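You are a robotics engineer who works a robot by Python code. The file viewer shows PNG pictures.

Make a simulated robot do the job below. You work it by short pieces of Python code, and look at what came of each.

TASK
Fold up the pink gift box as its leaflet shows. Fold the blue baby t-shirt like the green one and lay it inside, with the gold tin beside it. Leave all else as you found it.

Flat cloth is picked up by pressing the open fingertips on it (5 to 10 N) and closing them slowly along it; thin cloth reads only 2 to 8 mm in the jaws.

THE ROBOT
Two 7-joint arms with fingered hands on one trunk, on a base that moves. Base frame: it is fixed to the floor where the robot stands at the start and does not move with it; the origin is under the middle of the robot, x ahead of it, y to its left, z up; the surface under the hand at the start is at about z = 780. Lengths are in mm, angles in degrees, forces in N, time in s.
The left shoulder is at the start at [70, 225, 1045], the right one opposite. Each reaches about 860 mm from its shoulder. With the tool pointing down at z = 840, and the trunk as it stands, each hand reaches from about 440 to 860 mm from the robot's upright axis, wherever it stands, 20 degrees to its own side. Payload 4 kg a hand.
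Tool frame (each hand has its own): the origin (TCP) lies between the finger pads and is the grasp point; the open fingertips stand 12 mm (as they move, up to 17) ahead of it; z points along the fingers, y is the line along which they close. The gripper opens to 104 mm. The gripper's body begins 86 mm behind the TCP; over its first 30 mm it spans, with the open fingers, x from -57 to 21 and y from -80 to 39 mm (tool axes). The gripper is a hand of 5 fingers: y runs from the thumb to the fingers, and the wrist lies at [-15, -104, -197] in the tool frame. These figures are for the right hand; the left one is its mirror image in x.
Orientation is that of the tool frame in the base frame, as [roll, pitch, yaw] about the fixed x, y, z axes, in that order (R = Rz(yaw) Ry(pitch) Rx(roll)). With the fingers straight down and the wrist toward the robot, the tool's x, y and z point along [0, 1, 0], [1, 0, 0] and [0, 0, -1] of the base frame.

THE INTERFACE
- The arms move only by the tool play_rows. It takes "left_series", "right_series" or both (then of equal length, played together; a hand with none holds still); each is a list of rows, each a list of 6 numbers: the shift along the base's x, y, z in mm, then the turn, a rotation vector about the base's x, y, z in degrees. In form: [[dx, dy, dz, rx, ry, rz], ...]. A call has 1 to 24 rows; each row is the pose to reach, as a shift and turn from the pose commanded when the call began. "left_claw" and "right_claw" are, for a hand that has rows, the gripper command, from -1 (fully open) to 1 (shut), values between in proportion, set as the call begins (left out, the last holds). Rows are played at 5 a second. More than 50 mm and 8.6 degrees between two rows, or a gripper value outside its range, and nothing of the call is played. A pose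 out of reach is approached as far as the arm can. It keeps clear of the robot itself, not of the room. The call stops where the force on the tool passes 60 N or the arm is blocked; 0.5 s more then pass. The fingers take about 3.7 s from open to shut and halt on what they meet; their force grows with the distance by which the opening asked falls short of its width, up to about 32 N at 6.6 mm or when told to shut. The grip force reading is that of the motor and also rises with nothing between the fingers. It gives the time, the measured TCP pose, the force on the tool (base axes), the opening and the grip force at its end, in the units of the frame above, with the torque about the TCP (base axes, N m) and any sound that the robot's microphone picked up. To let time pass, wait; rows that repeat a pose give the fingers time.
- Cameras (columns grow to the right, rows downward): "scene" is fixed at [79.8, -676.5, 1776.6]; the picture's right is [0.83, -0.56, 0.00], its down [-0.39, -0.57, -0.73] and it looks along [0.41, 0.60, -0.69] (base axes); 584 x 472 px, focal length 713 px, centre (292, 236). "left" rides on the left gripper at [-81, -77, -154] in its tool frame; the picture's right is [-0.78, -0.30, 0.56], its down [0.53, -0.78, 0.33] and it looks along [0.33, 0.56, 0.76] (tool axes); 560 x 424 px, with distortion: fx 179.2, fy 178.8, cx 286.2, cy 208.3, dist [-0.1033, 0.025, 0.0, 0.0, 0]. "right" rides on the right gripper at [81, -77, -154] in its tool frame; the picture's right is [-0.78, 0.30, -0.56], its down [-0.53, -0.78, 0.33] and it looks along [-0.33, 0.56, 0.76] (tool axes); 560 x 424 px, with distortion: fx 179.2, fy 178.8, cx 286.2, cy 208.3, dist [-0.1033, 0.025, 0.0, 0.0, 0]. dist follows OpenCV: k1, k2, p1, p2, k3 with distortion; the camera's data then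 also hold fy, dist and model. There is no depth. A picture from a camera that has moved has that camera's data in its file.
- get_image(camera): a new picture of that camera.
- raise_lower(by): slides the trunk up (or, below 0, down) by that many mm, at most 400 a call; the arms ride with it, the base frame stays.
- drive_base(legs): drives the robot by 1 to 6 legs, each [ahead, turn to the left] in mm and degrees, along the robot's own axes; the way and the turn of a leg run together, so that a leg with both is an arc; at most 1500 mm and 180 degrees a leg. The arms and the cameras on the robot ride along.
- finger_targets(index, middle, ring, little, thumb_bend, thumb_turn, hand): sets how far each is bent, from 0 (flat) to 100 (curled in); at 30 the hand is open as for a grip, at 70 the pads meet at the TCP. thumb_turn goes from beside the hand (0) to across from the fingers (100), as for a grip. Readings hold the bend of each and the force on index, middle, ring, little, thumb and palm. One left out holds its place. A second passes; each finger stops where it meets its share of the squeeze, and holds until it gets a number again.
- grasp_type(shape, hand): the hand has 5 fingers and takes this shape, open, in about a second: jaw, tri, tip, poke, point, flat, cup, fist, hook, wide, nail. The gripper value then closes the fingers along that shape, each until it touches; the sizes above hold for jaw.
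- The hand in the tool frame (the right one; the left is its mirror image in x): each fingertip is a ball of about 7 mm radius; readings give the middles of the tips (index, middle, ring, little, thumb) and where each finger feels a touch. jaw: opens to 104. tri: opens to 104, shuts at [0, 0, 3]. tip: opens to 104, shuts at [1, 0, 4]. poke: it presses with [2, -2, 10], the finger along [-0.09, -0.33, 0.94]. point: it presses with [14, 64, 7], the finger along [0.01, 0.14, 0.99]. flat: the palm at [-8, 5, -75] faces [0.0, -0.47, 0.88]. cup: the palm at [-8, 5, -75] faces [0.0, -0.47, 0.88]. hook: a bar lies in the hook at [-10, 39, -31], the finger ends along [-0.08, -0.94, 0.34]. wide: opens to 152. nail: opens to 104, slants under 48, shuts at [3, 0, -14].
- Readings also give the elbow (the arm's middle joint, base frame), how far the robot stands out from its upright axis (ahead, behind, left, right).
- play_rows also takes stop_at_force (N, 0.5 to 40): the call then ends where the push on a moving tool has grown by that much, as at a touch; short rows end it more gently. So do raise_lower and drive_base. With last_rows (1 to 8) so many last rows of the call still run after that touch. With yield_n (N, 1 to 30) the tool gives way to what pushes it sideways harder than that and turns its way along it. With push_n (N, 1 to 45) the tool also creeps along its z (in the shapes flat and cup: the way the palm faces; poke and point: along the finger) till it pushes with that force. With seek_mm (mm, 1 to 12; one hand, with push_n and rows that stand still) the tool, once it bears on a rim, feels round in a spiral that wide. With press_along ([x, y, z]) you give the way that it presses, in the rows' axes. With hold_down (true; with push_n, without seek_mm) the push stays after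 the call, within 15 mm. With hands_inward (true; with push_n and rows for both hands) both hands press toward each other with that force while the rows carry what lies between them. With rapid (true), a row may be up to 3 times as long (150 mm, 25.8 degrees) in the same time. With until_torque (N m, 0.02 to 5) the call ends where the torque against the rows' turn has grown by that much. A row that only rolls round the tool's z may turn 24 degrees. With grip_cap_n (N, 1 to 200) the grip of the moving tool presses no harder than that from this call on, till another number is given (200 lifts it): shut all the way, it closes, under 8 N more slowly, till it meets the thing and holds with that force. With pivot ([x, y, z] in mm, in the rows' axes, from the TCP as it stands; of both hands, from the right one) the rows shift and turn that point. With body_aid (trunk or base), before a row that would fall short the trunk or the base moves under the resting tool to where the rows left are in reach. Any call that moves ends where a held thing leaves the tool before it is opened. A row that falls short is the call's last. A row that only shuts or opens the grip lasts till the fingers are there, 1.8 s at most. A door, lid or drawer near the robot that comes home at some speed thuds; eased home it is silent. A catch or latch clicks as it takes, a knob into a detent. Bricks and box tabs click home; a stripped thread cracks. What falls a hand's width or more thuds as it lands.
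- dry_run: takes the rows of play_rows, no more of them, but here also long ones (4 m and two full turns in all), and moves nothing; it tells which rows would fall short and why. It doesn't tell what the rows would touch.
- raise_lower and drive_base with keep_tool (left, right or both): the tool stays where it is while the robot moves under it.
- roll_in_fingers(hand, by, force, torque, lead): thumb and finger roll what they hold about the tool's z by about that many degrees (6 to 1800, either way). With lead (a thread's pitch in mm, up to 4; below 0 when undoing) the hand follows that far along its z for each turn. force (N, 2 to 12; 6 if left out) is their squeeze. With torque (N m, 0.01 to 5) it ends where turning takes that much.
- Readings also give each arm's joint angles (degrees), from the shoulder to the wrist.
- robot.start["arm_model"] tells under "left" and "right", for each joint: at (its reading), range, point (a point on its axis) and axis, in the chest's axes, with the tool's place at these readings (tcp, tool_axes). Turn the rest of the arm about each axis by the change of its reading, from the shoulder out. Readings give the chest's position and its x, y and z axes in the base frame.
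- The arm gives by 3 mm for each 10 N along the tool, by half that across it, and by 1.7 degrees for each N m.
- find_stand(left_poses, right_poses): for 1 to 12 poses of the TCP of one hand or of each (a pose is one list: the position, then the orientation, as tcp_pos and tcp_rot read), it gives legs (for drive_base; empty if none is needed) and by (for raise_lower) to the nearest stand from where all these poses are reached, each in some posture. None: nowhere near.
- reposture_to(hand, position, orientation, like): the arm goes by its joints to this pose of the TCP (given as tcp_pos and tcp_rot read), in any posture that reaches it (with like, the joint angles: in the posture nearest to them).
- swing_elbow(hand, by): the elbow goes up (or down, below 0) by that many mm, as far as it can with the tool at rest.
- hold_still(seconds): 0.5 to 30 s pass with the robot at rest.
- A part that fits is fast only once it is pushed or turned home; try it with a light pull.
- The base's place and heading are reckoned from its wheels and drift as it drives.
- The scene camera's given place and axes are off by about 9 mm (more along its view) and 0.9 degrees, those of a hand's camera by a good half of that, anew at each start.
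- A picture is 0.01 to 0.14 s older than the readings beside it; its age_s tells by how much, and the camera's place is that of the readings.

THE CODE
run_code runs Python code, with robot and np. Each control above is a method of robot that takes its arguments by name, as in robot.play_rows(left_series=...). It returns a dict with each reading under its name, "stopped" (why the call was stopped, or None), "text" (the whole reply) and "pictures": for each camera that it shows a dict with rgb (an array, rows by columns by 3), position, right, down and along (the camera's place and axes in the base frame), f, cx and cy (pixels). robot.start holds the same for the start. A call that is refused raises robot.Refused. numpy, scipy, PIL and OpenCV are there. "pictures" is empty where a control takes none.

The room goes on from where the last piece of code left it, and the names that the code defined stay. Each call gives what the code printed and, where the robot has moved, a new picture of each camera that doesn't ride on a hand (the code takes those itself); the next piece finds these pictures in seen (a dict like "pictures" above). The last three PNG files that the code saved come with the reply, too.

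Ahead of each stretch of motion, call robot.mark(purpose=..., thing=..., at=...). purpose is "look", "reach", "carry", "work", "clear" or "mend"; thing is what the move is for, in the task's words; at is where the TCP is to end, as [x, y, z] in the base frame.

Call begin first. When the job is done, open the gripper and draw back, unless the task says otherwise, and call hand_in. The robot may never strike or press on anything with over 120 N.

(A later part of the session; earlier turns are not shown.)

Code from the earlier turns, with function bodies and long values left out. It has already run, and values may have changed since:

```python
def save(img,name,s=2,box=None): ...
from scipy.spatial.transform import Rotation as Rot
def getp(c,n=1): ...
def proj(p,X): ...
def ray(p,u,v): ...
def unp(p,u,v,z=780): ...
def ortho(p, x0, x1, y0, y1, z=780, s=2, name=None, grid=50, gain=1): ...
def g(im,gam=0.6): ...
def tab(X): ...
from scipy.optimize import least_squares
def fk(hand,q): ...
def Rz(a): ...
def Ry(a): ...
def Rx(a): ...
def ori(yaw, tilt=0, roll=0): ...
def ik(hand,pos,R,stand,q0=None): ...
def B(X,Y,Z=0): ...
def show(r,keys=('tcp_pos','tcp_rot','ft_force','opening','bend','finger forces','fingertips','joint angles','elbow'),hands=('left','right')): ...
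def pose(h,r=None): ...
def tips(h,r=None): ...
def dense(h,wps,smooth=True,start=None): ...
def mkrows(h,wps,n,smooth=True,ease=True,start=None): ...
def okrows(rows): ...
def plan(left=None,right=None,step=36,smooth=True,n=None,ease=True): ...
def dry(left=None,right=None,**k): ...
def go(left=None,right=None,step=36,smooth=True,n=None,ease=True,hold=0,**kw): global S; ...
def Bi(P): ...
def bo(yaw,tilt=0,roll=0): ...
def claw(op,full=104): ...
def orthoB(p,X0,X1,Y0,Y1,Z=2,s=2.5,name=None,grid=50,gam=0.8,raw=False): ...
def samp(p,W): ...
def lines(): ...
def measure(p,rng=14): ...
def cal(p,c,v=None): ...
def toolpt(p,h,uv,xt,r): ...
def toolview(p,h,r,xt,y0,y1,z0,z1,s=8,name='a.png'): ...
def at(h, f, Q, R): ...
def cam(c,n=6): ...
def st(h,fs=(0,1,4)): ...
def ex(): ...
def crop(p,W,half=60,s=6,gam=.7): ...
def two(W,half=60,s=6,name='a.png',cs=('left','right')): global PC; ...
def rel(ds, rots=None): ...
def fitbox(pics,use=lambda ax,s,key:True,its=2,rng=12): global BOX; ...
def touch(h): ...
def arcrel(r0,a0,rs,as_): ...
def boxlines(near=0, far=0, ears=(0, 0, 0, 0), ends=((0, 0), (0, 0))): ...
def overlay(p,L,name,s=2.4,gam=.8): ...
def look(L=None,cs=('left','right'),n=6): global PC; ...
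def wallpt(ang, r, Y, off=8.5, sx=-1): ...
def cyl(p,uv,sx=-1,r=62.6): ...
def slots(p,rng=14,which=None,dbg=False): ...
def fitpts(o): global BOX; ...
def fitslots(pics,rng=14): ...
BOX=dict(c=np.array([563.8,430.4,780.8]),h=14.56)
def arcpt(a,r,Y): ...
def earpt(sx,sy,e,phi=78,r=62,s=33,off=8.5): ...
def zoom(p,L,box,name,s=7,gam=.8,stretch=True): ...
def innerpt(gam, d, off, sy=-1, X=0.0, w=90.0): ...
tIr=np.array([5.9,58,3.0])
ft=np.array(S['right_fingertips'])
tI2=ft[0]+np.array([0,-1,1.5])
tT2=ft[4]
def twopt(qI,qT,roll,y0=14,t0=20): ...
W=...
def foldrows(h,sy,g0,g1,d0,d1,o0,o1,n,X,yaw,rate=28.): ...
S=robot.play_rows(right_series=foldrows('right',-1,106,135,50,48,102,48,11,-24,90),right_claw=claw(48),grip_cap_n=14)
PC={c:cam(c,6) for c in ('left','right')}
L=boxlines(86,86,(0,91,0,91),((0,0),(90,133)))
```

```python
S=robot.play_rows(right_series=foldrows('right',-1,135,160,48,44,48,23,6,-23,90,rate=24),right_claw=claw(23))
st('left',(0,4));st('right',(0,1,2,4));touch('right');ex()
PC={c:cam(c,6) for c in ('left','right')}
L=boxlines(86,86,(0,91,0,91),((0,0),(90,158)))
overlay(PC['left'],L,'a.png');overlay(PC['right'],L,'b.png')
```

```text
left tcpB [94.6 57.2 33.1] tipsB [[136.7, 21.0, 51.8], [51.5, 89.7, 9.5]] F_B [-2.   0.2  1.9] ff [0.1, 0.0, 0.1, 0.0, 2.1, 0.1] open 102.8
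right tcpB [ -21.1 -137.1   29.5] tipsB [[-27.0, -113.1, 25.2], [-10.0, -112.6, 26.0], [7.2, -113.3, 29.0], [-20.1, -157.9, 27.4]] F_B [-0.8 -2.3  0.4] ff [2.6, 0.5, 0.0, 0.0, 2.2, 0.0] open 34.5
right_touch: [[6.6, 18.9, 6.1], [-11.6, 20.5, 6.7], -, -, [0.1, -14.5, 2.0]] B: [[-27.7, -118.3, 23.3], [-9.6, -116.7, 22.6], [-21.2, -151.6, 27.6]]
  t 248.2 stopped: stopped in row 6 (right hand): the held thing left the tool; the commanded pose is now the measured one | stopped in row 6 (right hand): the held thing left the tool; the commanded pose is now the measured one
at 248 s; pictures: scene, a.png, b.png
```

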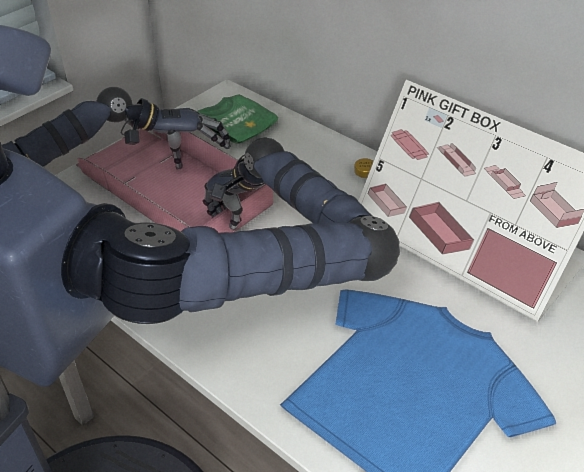

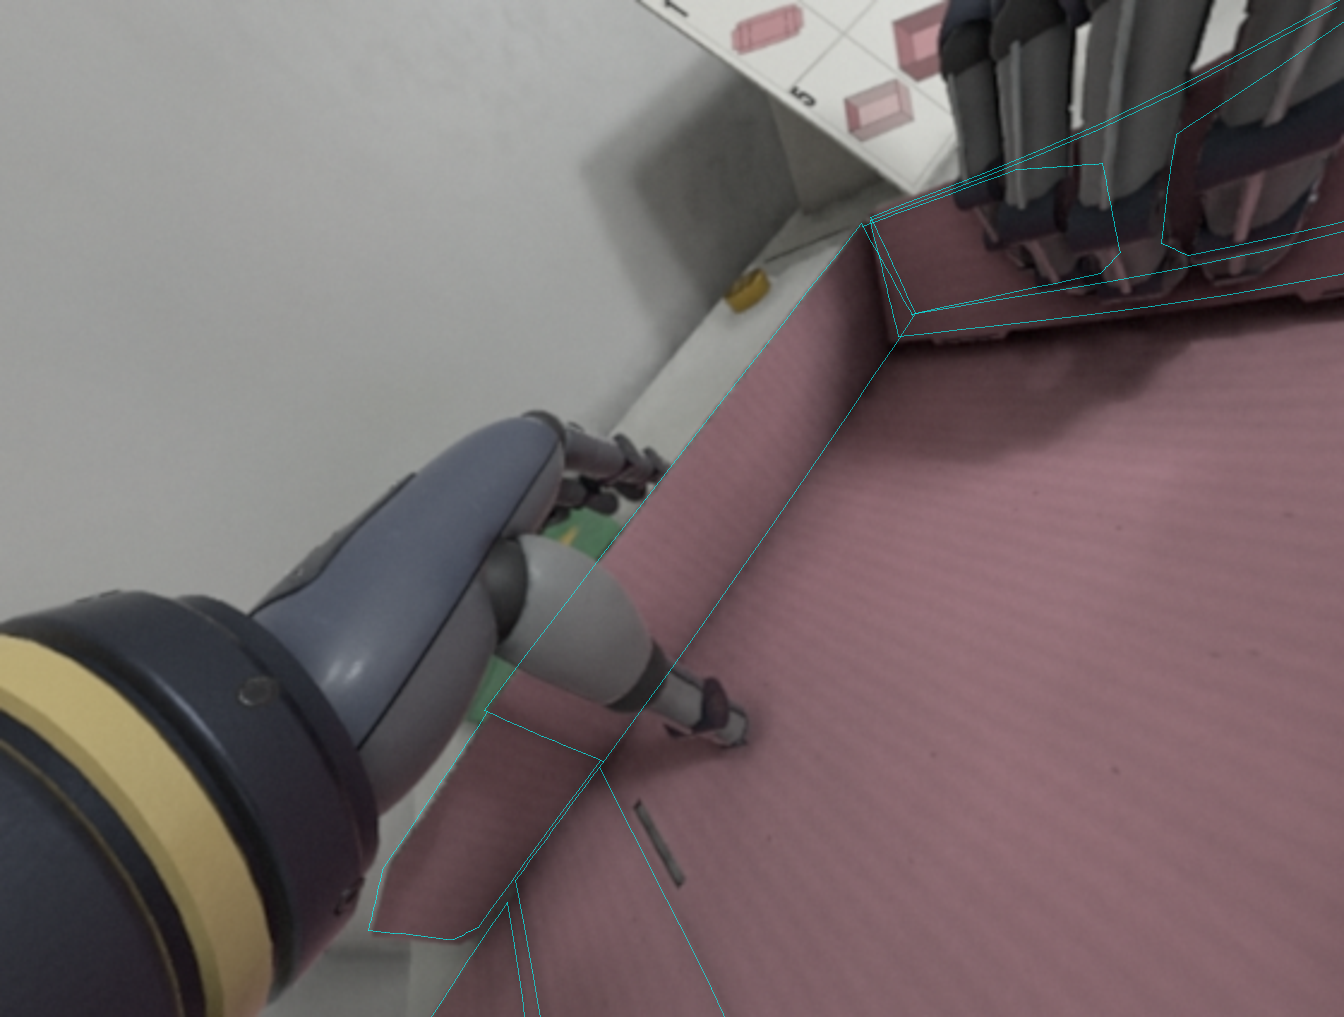

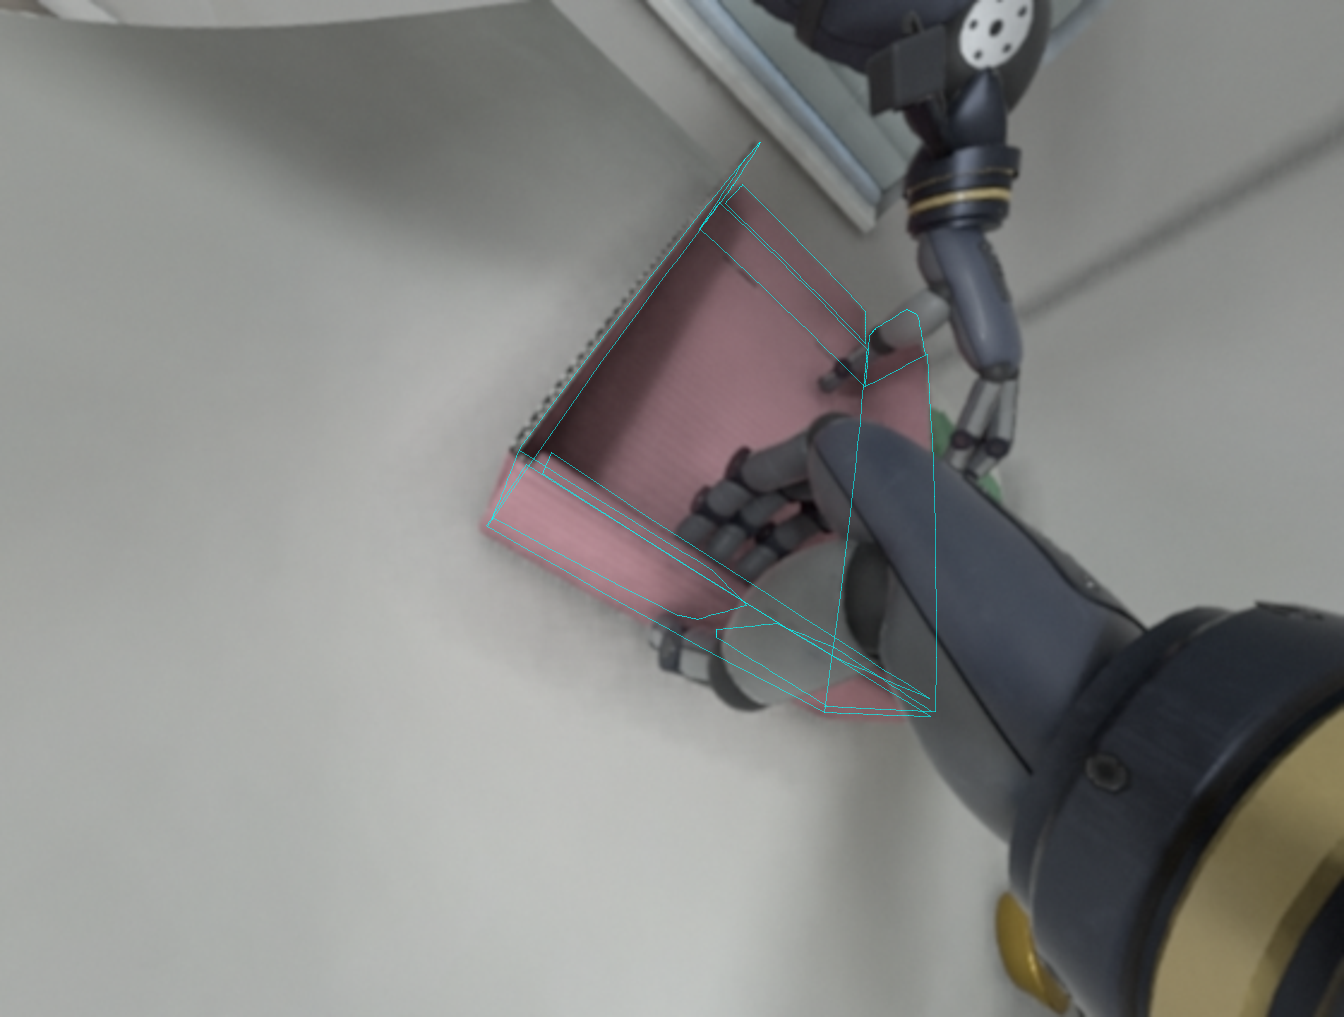

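```python
look(boxlines(86,86,(0,90,0,90),((0,0),(90,157))))
st('right',(0,1,2,3,4)); st('left')
P=cam('scene'); save(g(P['rgb'],.8),'c.png',2)
```

```text
right tcpB [ -21.1 -137.1   29.5] tipsB [[-27.0, -113.1, 25.2], [-10.0, -112.6, 26.0], [7.2, -113.3, 29.0], [22.0, -115.3, 40.8], [-20.1, -157.9, 27.4]] F_B [-0.8 -2.3  0.4] ff [2.6, 0.5, 0.0, 0.0, 2.2, 0.0] open 34.5
left tcpB [94.6 57.2 33.1] tipsB [[136.7, 21.0, 51.8], [147.0, 33.3, 51.8], [51.5, 89.7, 9.5]] F_B [-2.   0.2  1.9] ff [0.1, 0.0, 0.1, 0.0, 2.1, 0.1] open 102.8
at 248 s; pictures: a.png, b.png, c.png
```

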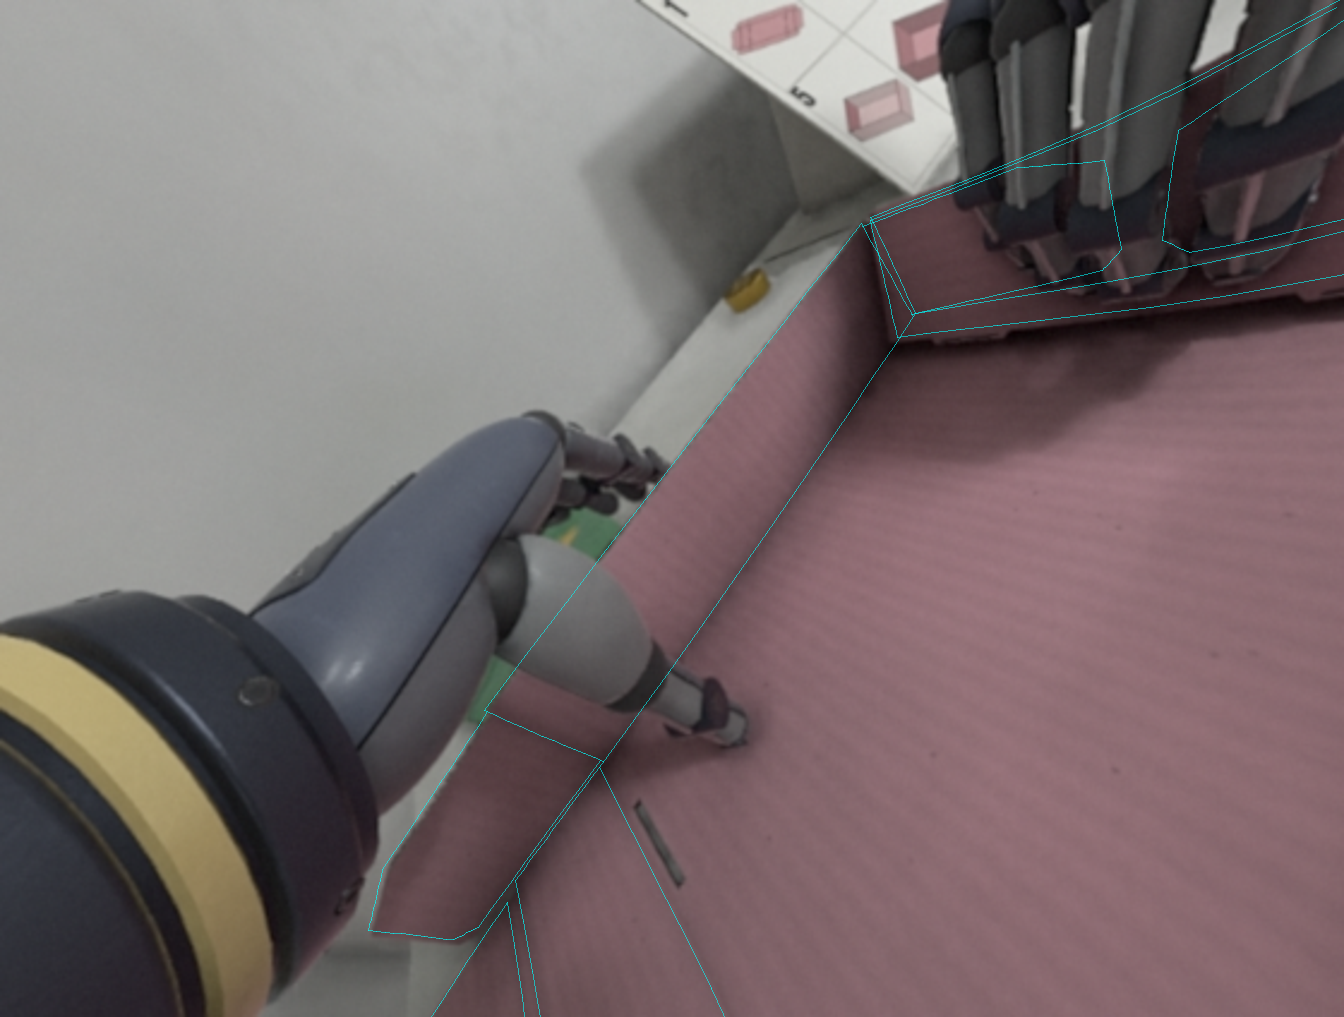

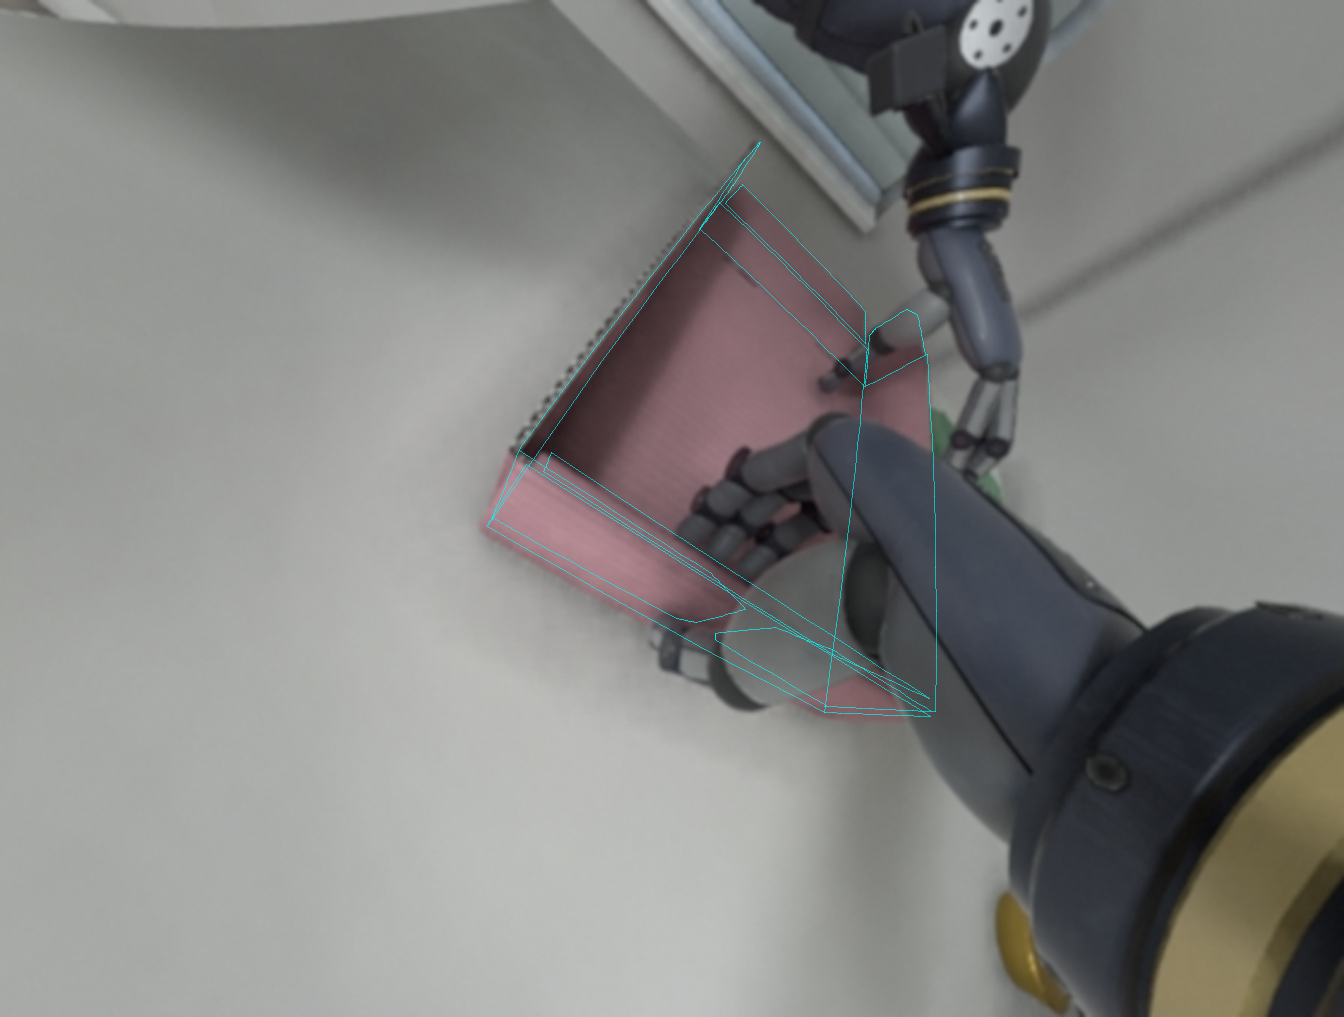

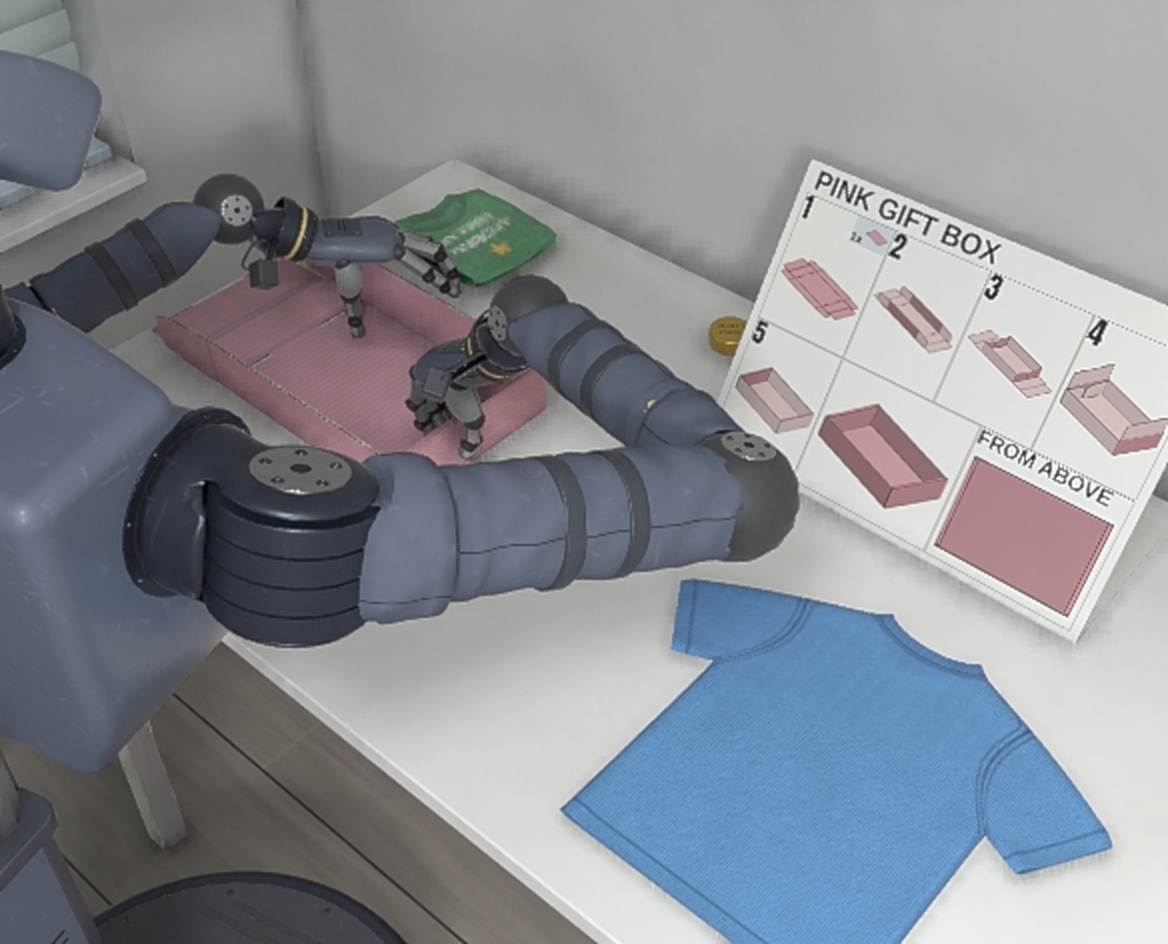

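```python
robot.mark(purpose='work',thing='pink gift box: right inner wall',at=B(-21,-147,26).tolist())
S=robot.play_rows(right_series=rel([(0,-2,-.5),(0,-4,-1),(0,-6,-1.5),(0,-8,-2),(0,-9.5,-2.5),(0,-10,-3),(0,-10,-3),(0,-10,-3)]),right_claw=1,grip_cap_n=14)
ex(); st('right',(0,1,2,3,4)); st('left'); print(S['right_grip_force'] if 'right_grip_force' in S else S.keys())
look(boxlines(88,88,(0,90,0,90),((0,0),(90,178))))
```

```text
t 249.9 stopped: None | 
right tcpB [ -21.8 -146.6   27.6] tipsB [[-28.2, -126.5, 22.9], [-11.4, -126.6, 24.5], [5.5, -125.8, 27.1], [21.2, -127.8, 38.9], [-21.7, -160.1, 25.9]] F_B [-0.5  0.9  4. ] ff [6.6, 3.5, 1.0, 0.0, 9.9, 0.0] open 26.2
left tcpB [94.4 56.8 33.4] tipsB [[136.5, 20.7, 52.3], [146.7, 33.1, 52.3], [50.0, 87.0, 9.7]] F_B [-2.9 -0.5  3.5] ff [0.0, 0.1, 0.1, 0.0, 3.2, 0.0] open 102.2
dict_keys(['stopped', 'text', 'time_s', 'left_tcp_pos', 'left_tcp_rot', 'left_ft_force', 'left_mean force', 'left_wrist_torque', 'left_opening', 'left_finger_force', 'left_shape', 'left_bend', 'left_finger forces', 'left_fingertips', 'left_touch', 'left_joint angles', 'left_elbow', 'right_tcp_pos', 'right_tcp_rot', 'right_ft_force', 'right_mean force', 'right_wrist_torque', 'right_opening', 'right_finger_force', 'right_shape', 'right_bend', 'right_finger forces', 'right_fingertips', 'right_touch', 'right_joint angles', 'right_elbow', "right joints allow a turn about the tool's z of", 'trunk travel left (down, up)', 'robot x, y, heading', 'stands out', 'chest position', 'chest axes', 'pictures'])
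at 250 s; pictures: scene, a.png, b.png
```

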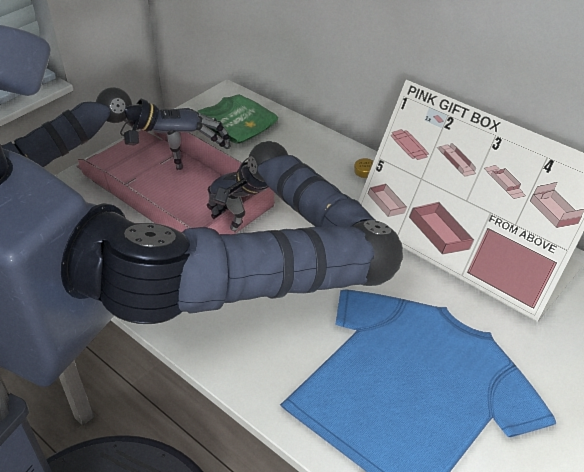

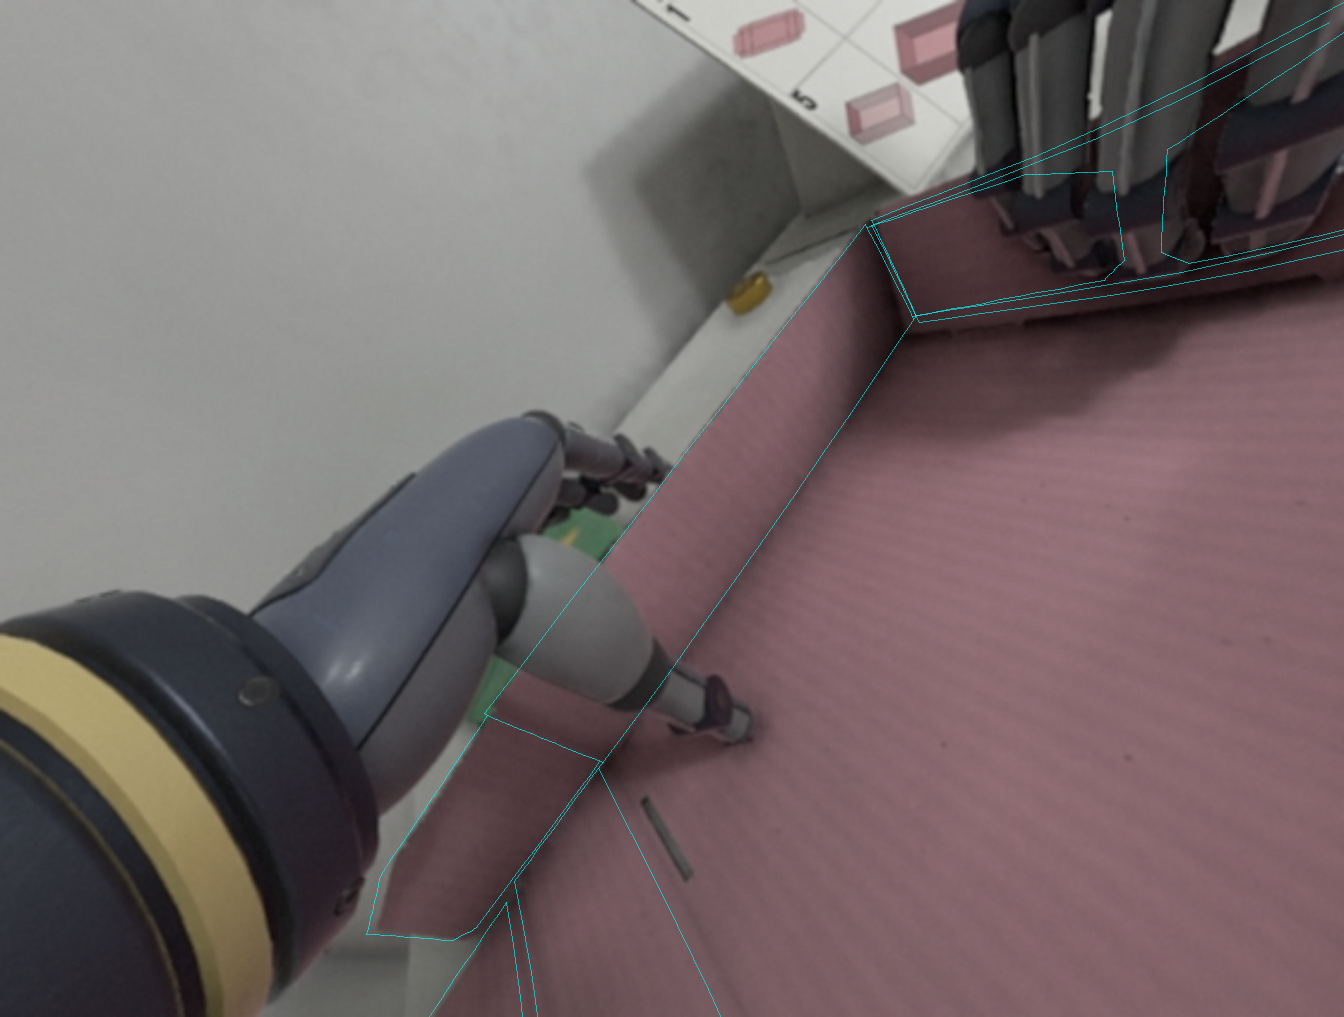

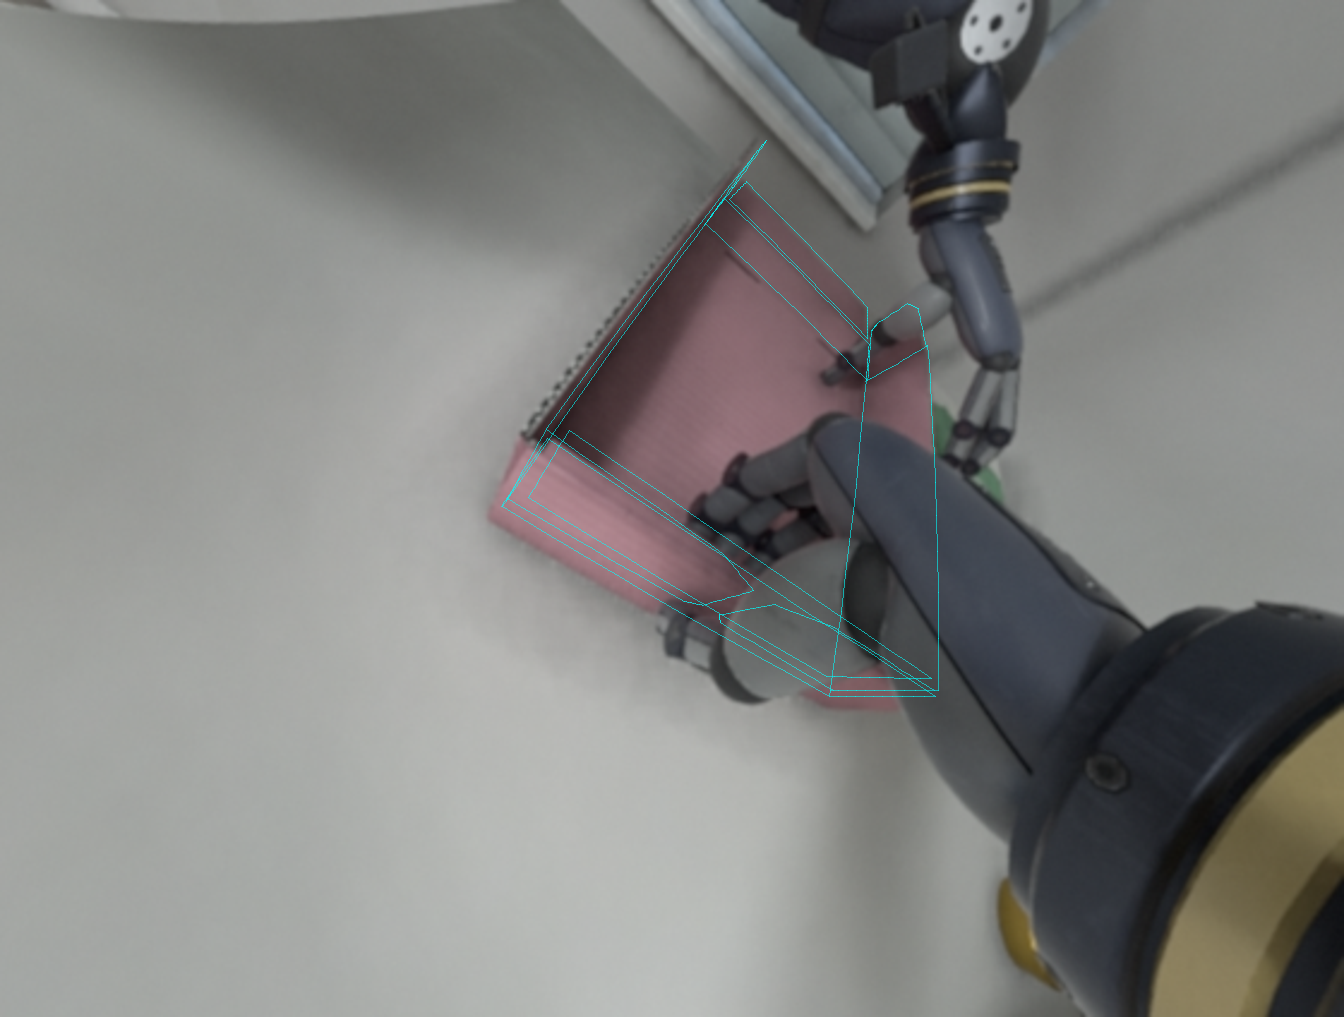

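```python
S=robot.play_rows(right_series=rel([(0,-1,0.3),(0,-2,0.5),(0,-3,0.5),(0,-4,0.5),(0,-4,0.5),(0,-4,0.5)]),right_claw=1,grip_cap_n=26)
ex(); st('right',(0,1,2,3,4)); st('left'); print(S['right_finger_force']); touch('right')
look([])
```

```text
t 251.2 stopped: None | 
right tcpB [ -21.6 -150.3   27.8] tipsB [[-27.8, -131.1, 23.9], [-10.5, -130.8, 24.6], [5.7, -131.8, 26.7], [21.6, -134.3, 39.4], [-22.4, -163.0, 26.9]] F_B [-0.4  0.4  3.4] ff [13.1, 6.3, 2.7, 0.0, 21.6, 0.0] open 21.8
left tcpB [94.4 56.8 33.4] tipsB [[136.4, 20.6, 52.3], [146.7, 33.0, 52.3], [50.0, 86.9, 9.7]] F_B [-2.4 -0.6  3.4] ff [0.0, 0.0, 0.0, 0.0, 3.2, 0.0] open 102.0
26.1
right_touch: [[5.9, 15.5, 4.9], [-12.6, 15.2, 6.3], [-26.0, 14.2, 2.3], -, [1.4, -6.9, 0.8]] B: [[-27.6, -134.8, 22.8], [-9.1, -135.0, 21.4], [4.3, -136.0, 25.3], [-23.0, -157.2, 27.0]]
at 251 s; pictures: scene, a.png, b.png
```

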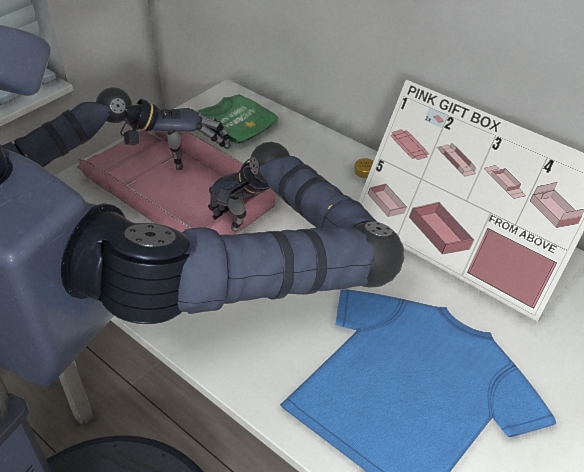

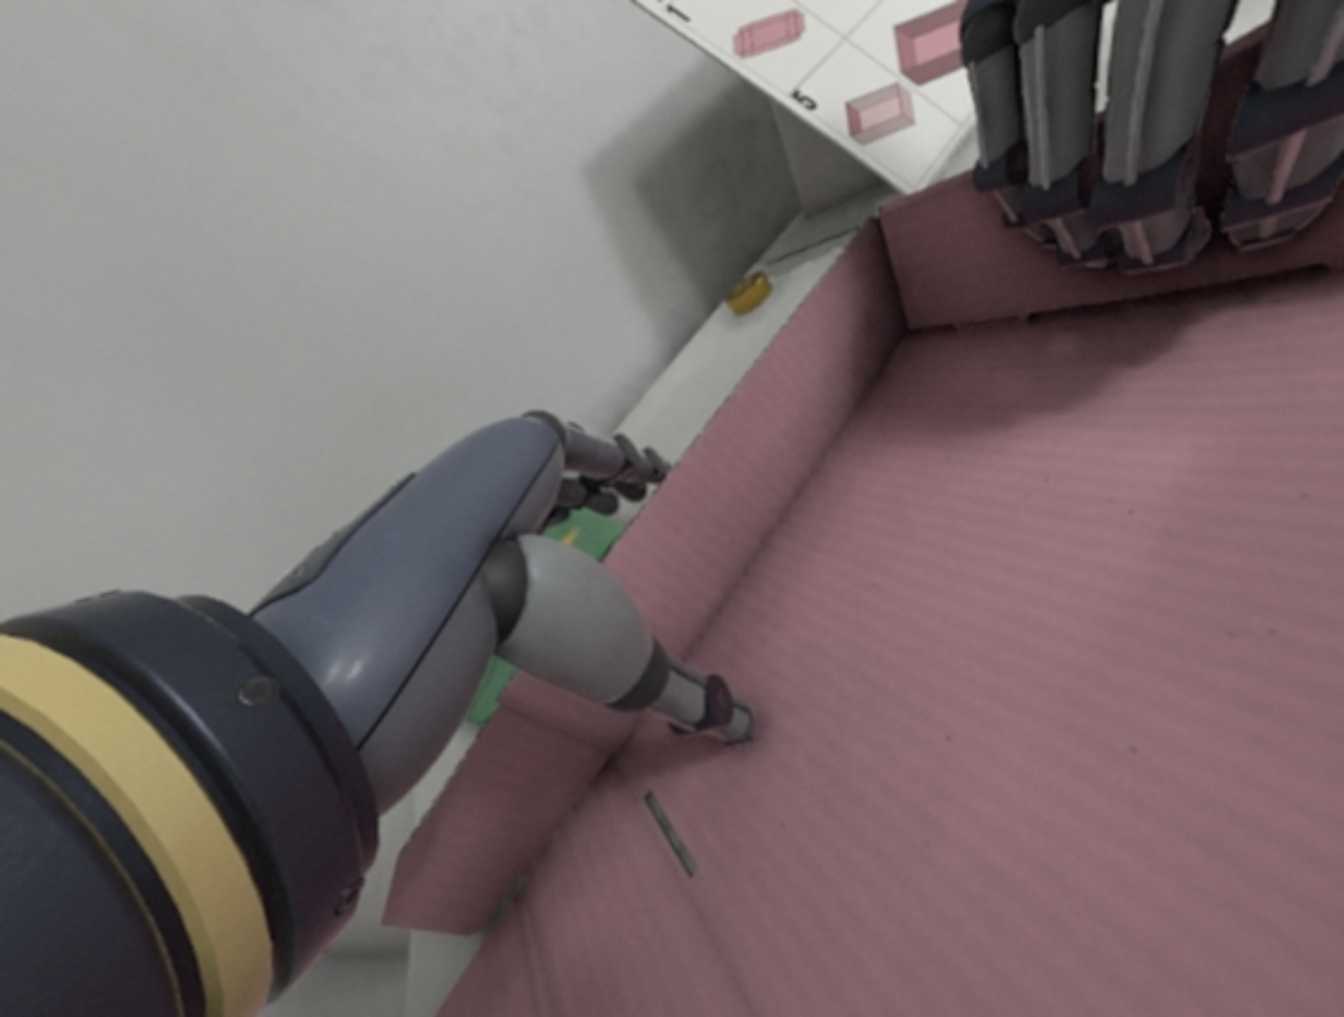

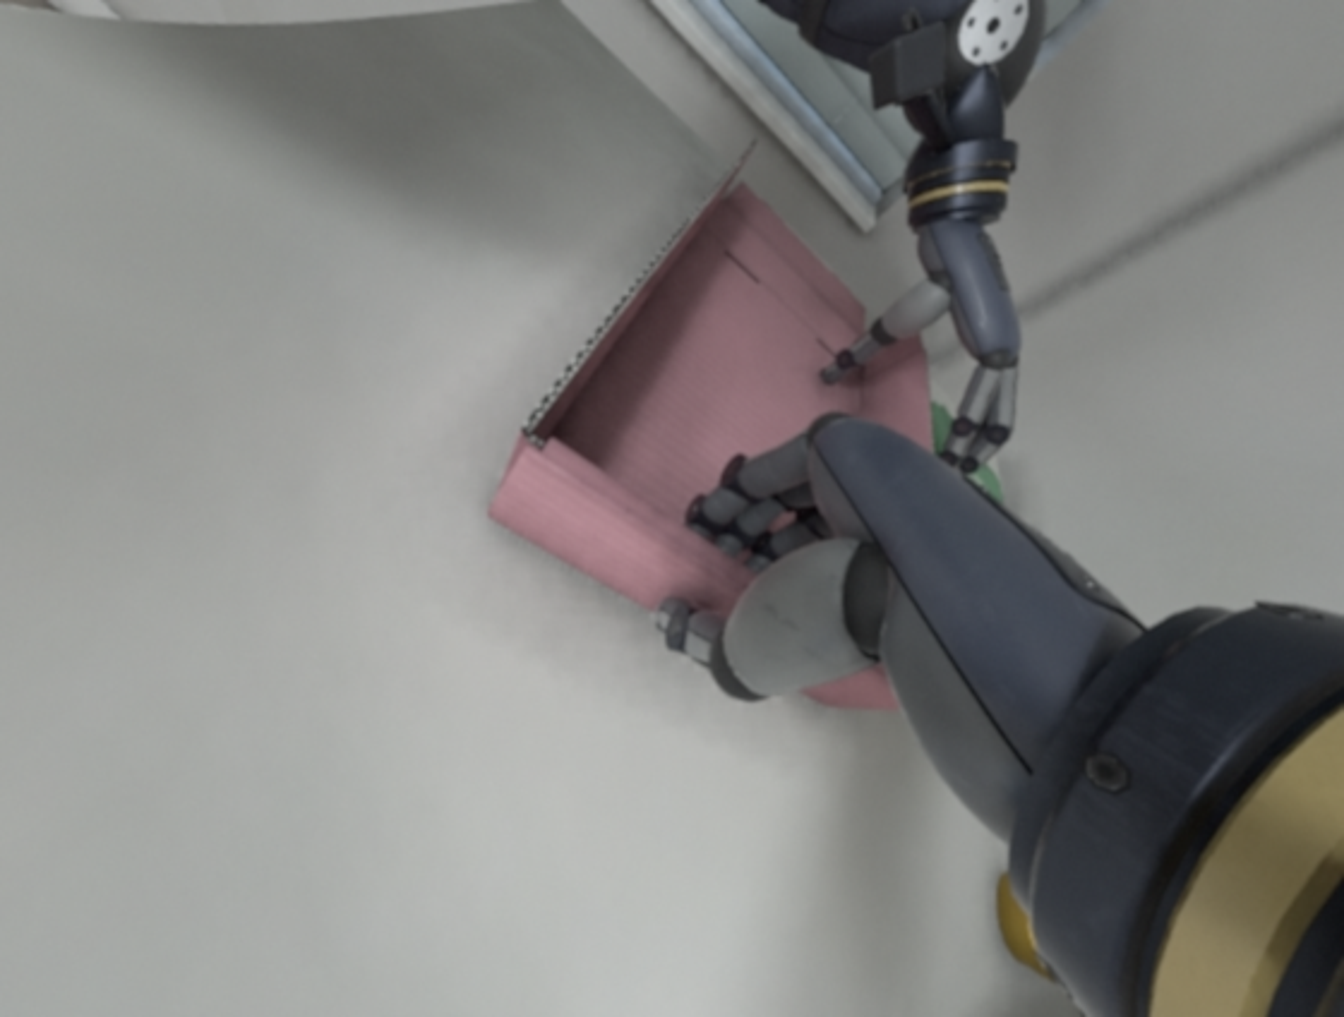

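```python
PC={c:cam(c,8) for c in ('left','right')}
fitslots(list(PC.values())); print(BOX)
zoom(PC['left'],[],(350,60,560,170),'a.png',s=6)
zoom(PC['right'],[],(190,160,330,300),'b.png',s=8,stretch=False)
zoom(PC['left'],boxlines(88,88,(0,90,0,90),((0,0),(90,168))),(350,60,560,170),'c.png',s=6)
```

```text
too few slots [(53.5, 142.3, np.float64(51.75), np.float64(134.0859409140851), np.float64(0.0050899380598084945))]
{'c': array([559.82548141, 427.3458202 , 780.8       ]), 'h': np.float64(13.530314943449433)}
at 251 s; pictures: a.png, b.png, c.png
```

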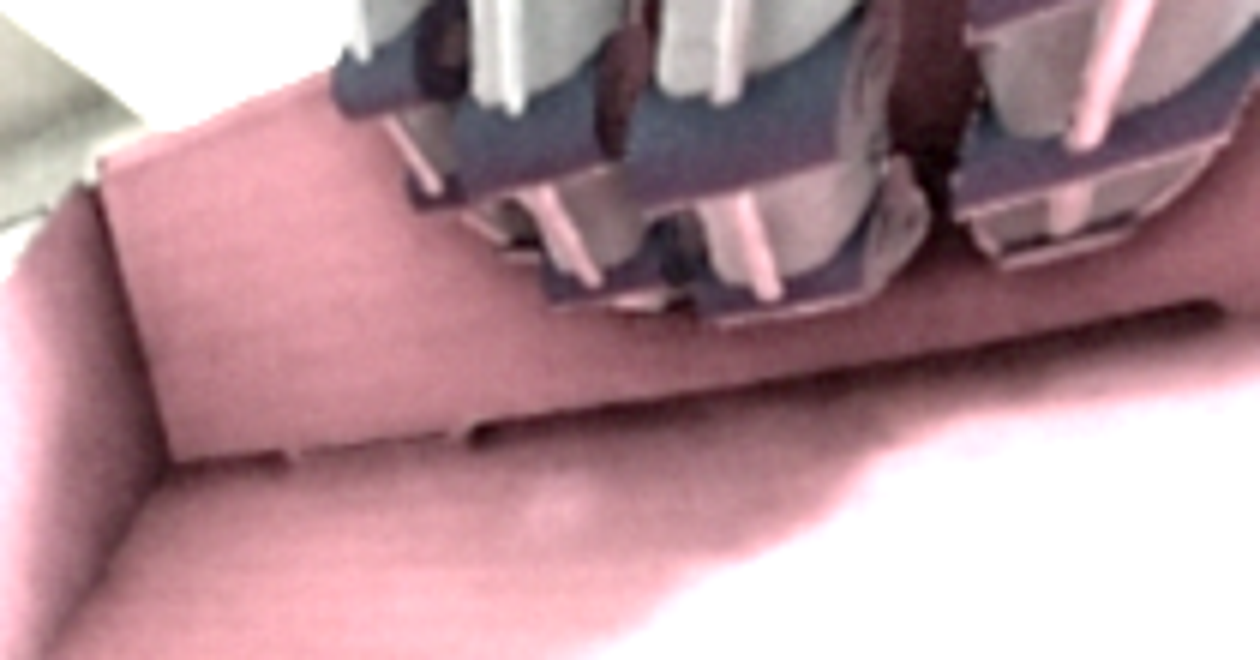

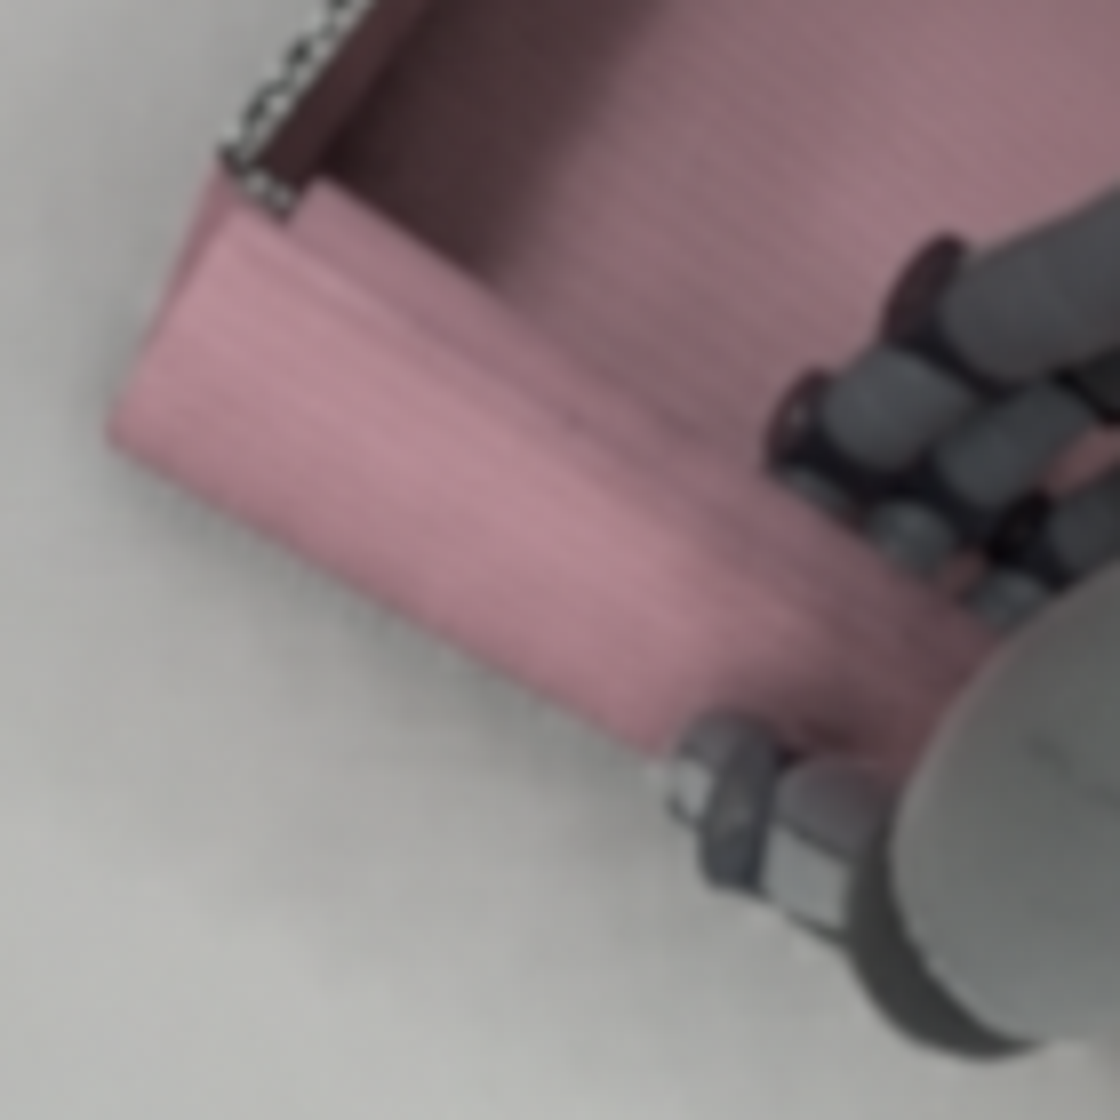

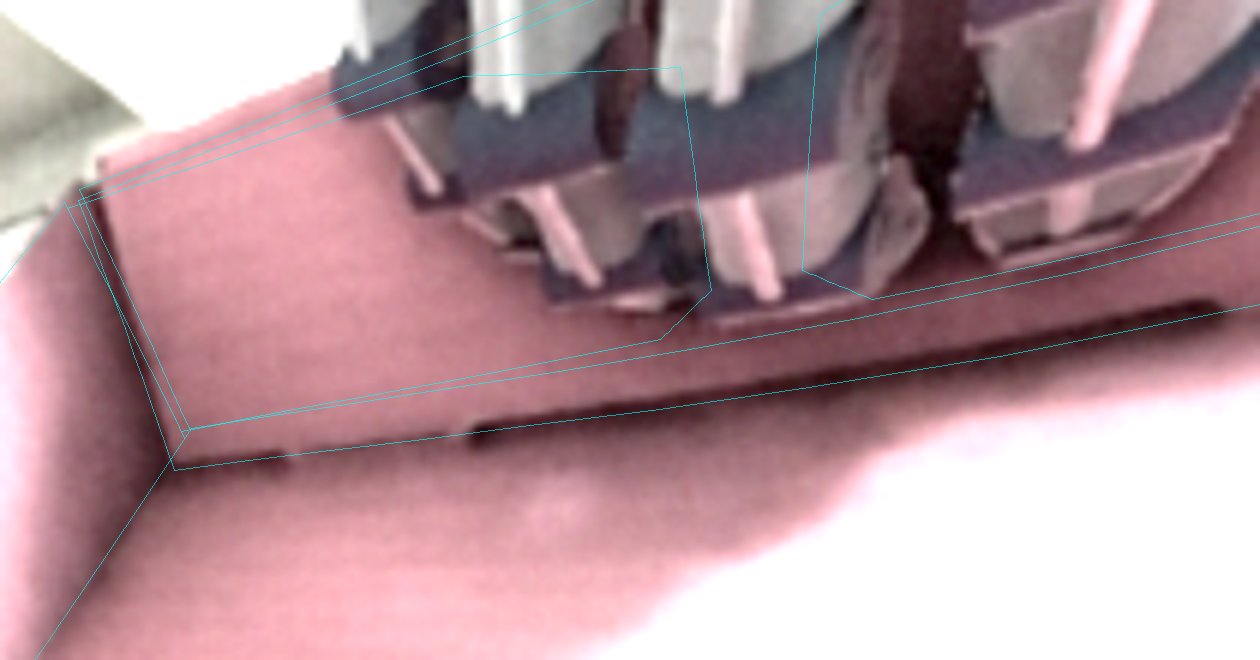

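```python
BOX['c']=B(-1.5,-8,0)
n=8
S=robot.play_rows(right_series=rel([(0,-3*k/n,2.0*k/n) for k in range(1,n+1)]+[(0,-3,2.0)]*2,[(13*k/n,0,0) for k in range(1,n+1)]+[(13,0,0)]*2),right_claw=1,grip_cap_n=26)
ex(); st('right',(0,1,2,3,4)); st('left'); print(S['right_finger_force']); touch('right')
PC={c:cam(c,8) for c in ('left','right')}
zoom(PC['left'],[],(350,60,560,170),'a.png',s=6)
overlay(PC['right'],[], 'b.png')
```

```text
t 253.5 stopped: None | 
right tcpB [ -20.2 -146.3   27.7] tipsB [[-26.4, -134.3, 26.7], [-10.1, -132.6, 26.8], [7.3, -134.2, 30.0], [22.5, -133.6, 43.4], [-21.0, -152.8, 26.4]] F_B [-0.8 -0.9 -0.9] ff [10.6, 4.9, 2.4, 3.2, 19.9, 0.0] open 14.0
left tcpB [96.3 65.5 33.6] tipsB [[138.4, 29.3, 52.4], [148.7, 41.6, 52.5], [52.4, 97.7, 10.0]] F_B [-2.1  0.3  4.2] ff [0.1, 0.0, 0.0, 0.0, 3.3, 0.1] open 102.5
26.4
right_touch: [[6.2, 8.2, 1.0], [-11.4, 8.0, 2.1], [-27.7, 7.6, -2.8], [-43.4, 10.9, -12.8], [1.8, -0.6, 1.4]] B: [[-26.5, -138.2, 28.5], [-8.9, -138.0, 27.3], [7.4, -139.3, 31.9], [23.2, -138.1, 42.4], [-22.0, -146.6, 26.2]]
at 254 s; pictures: scene, a.png, b.png
```

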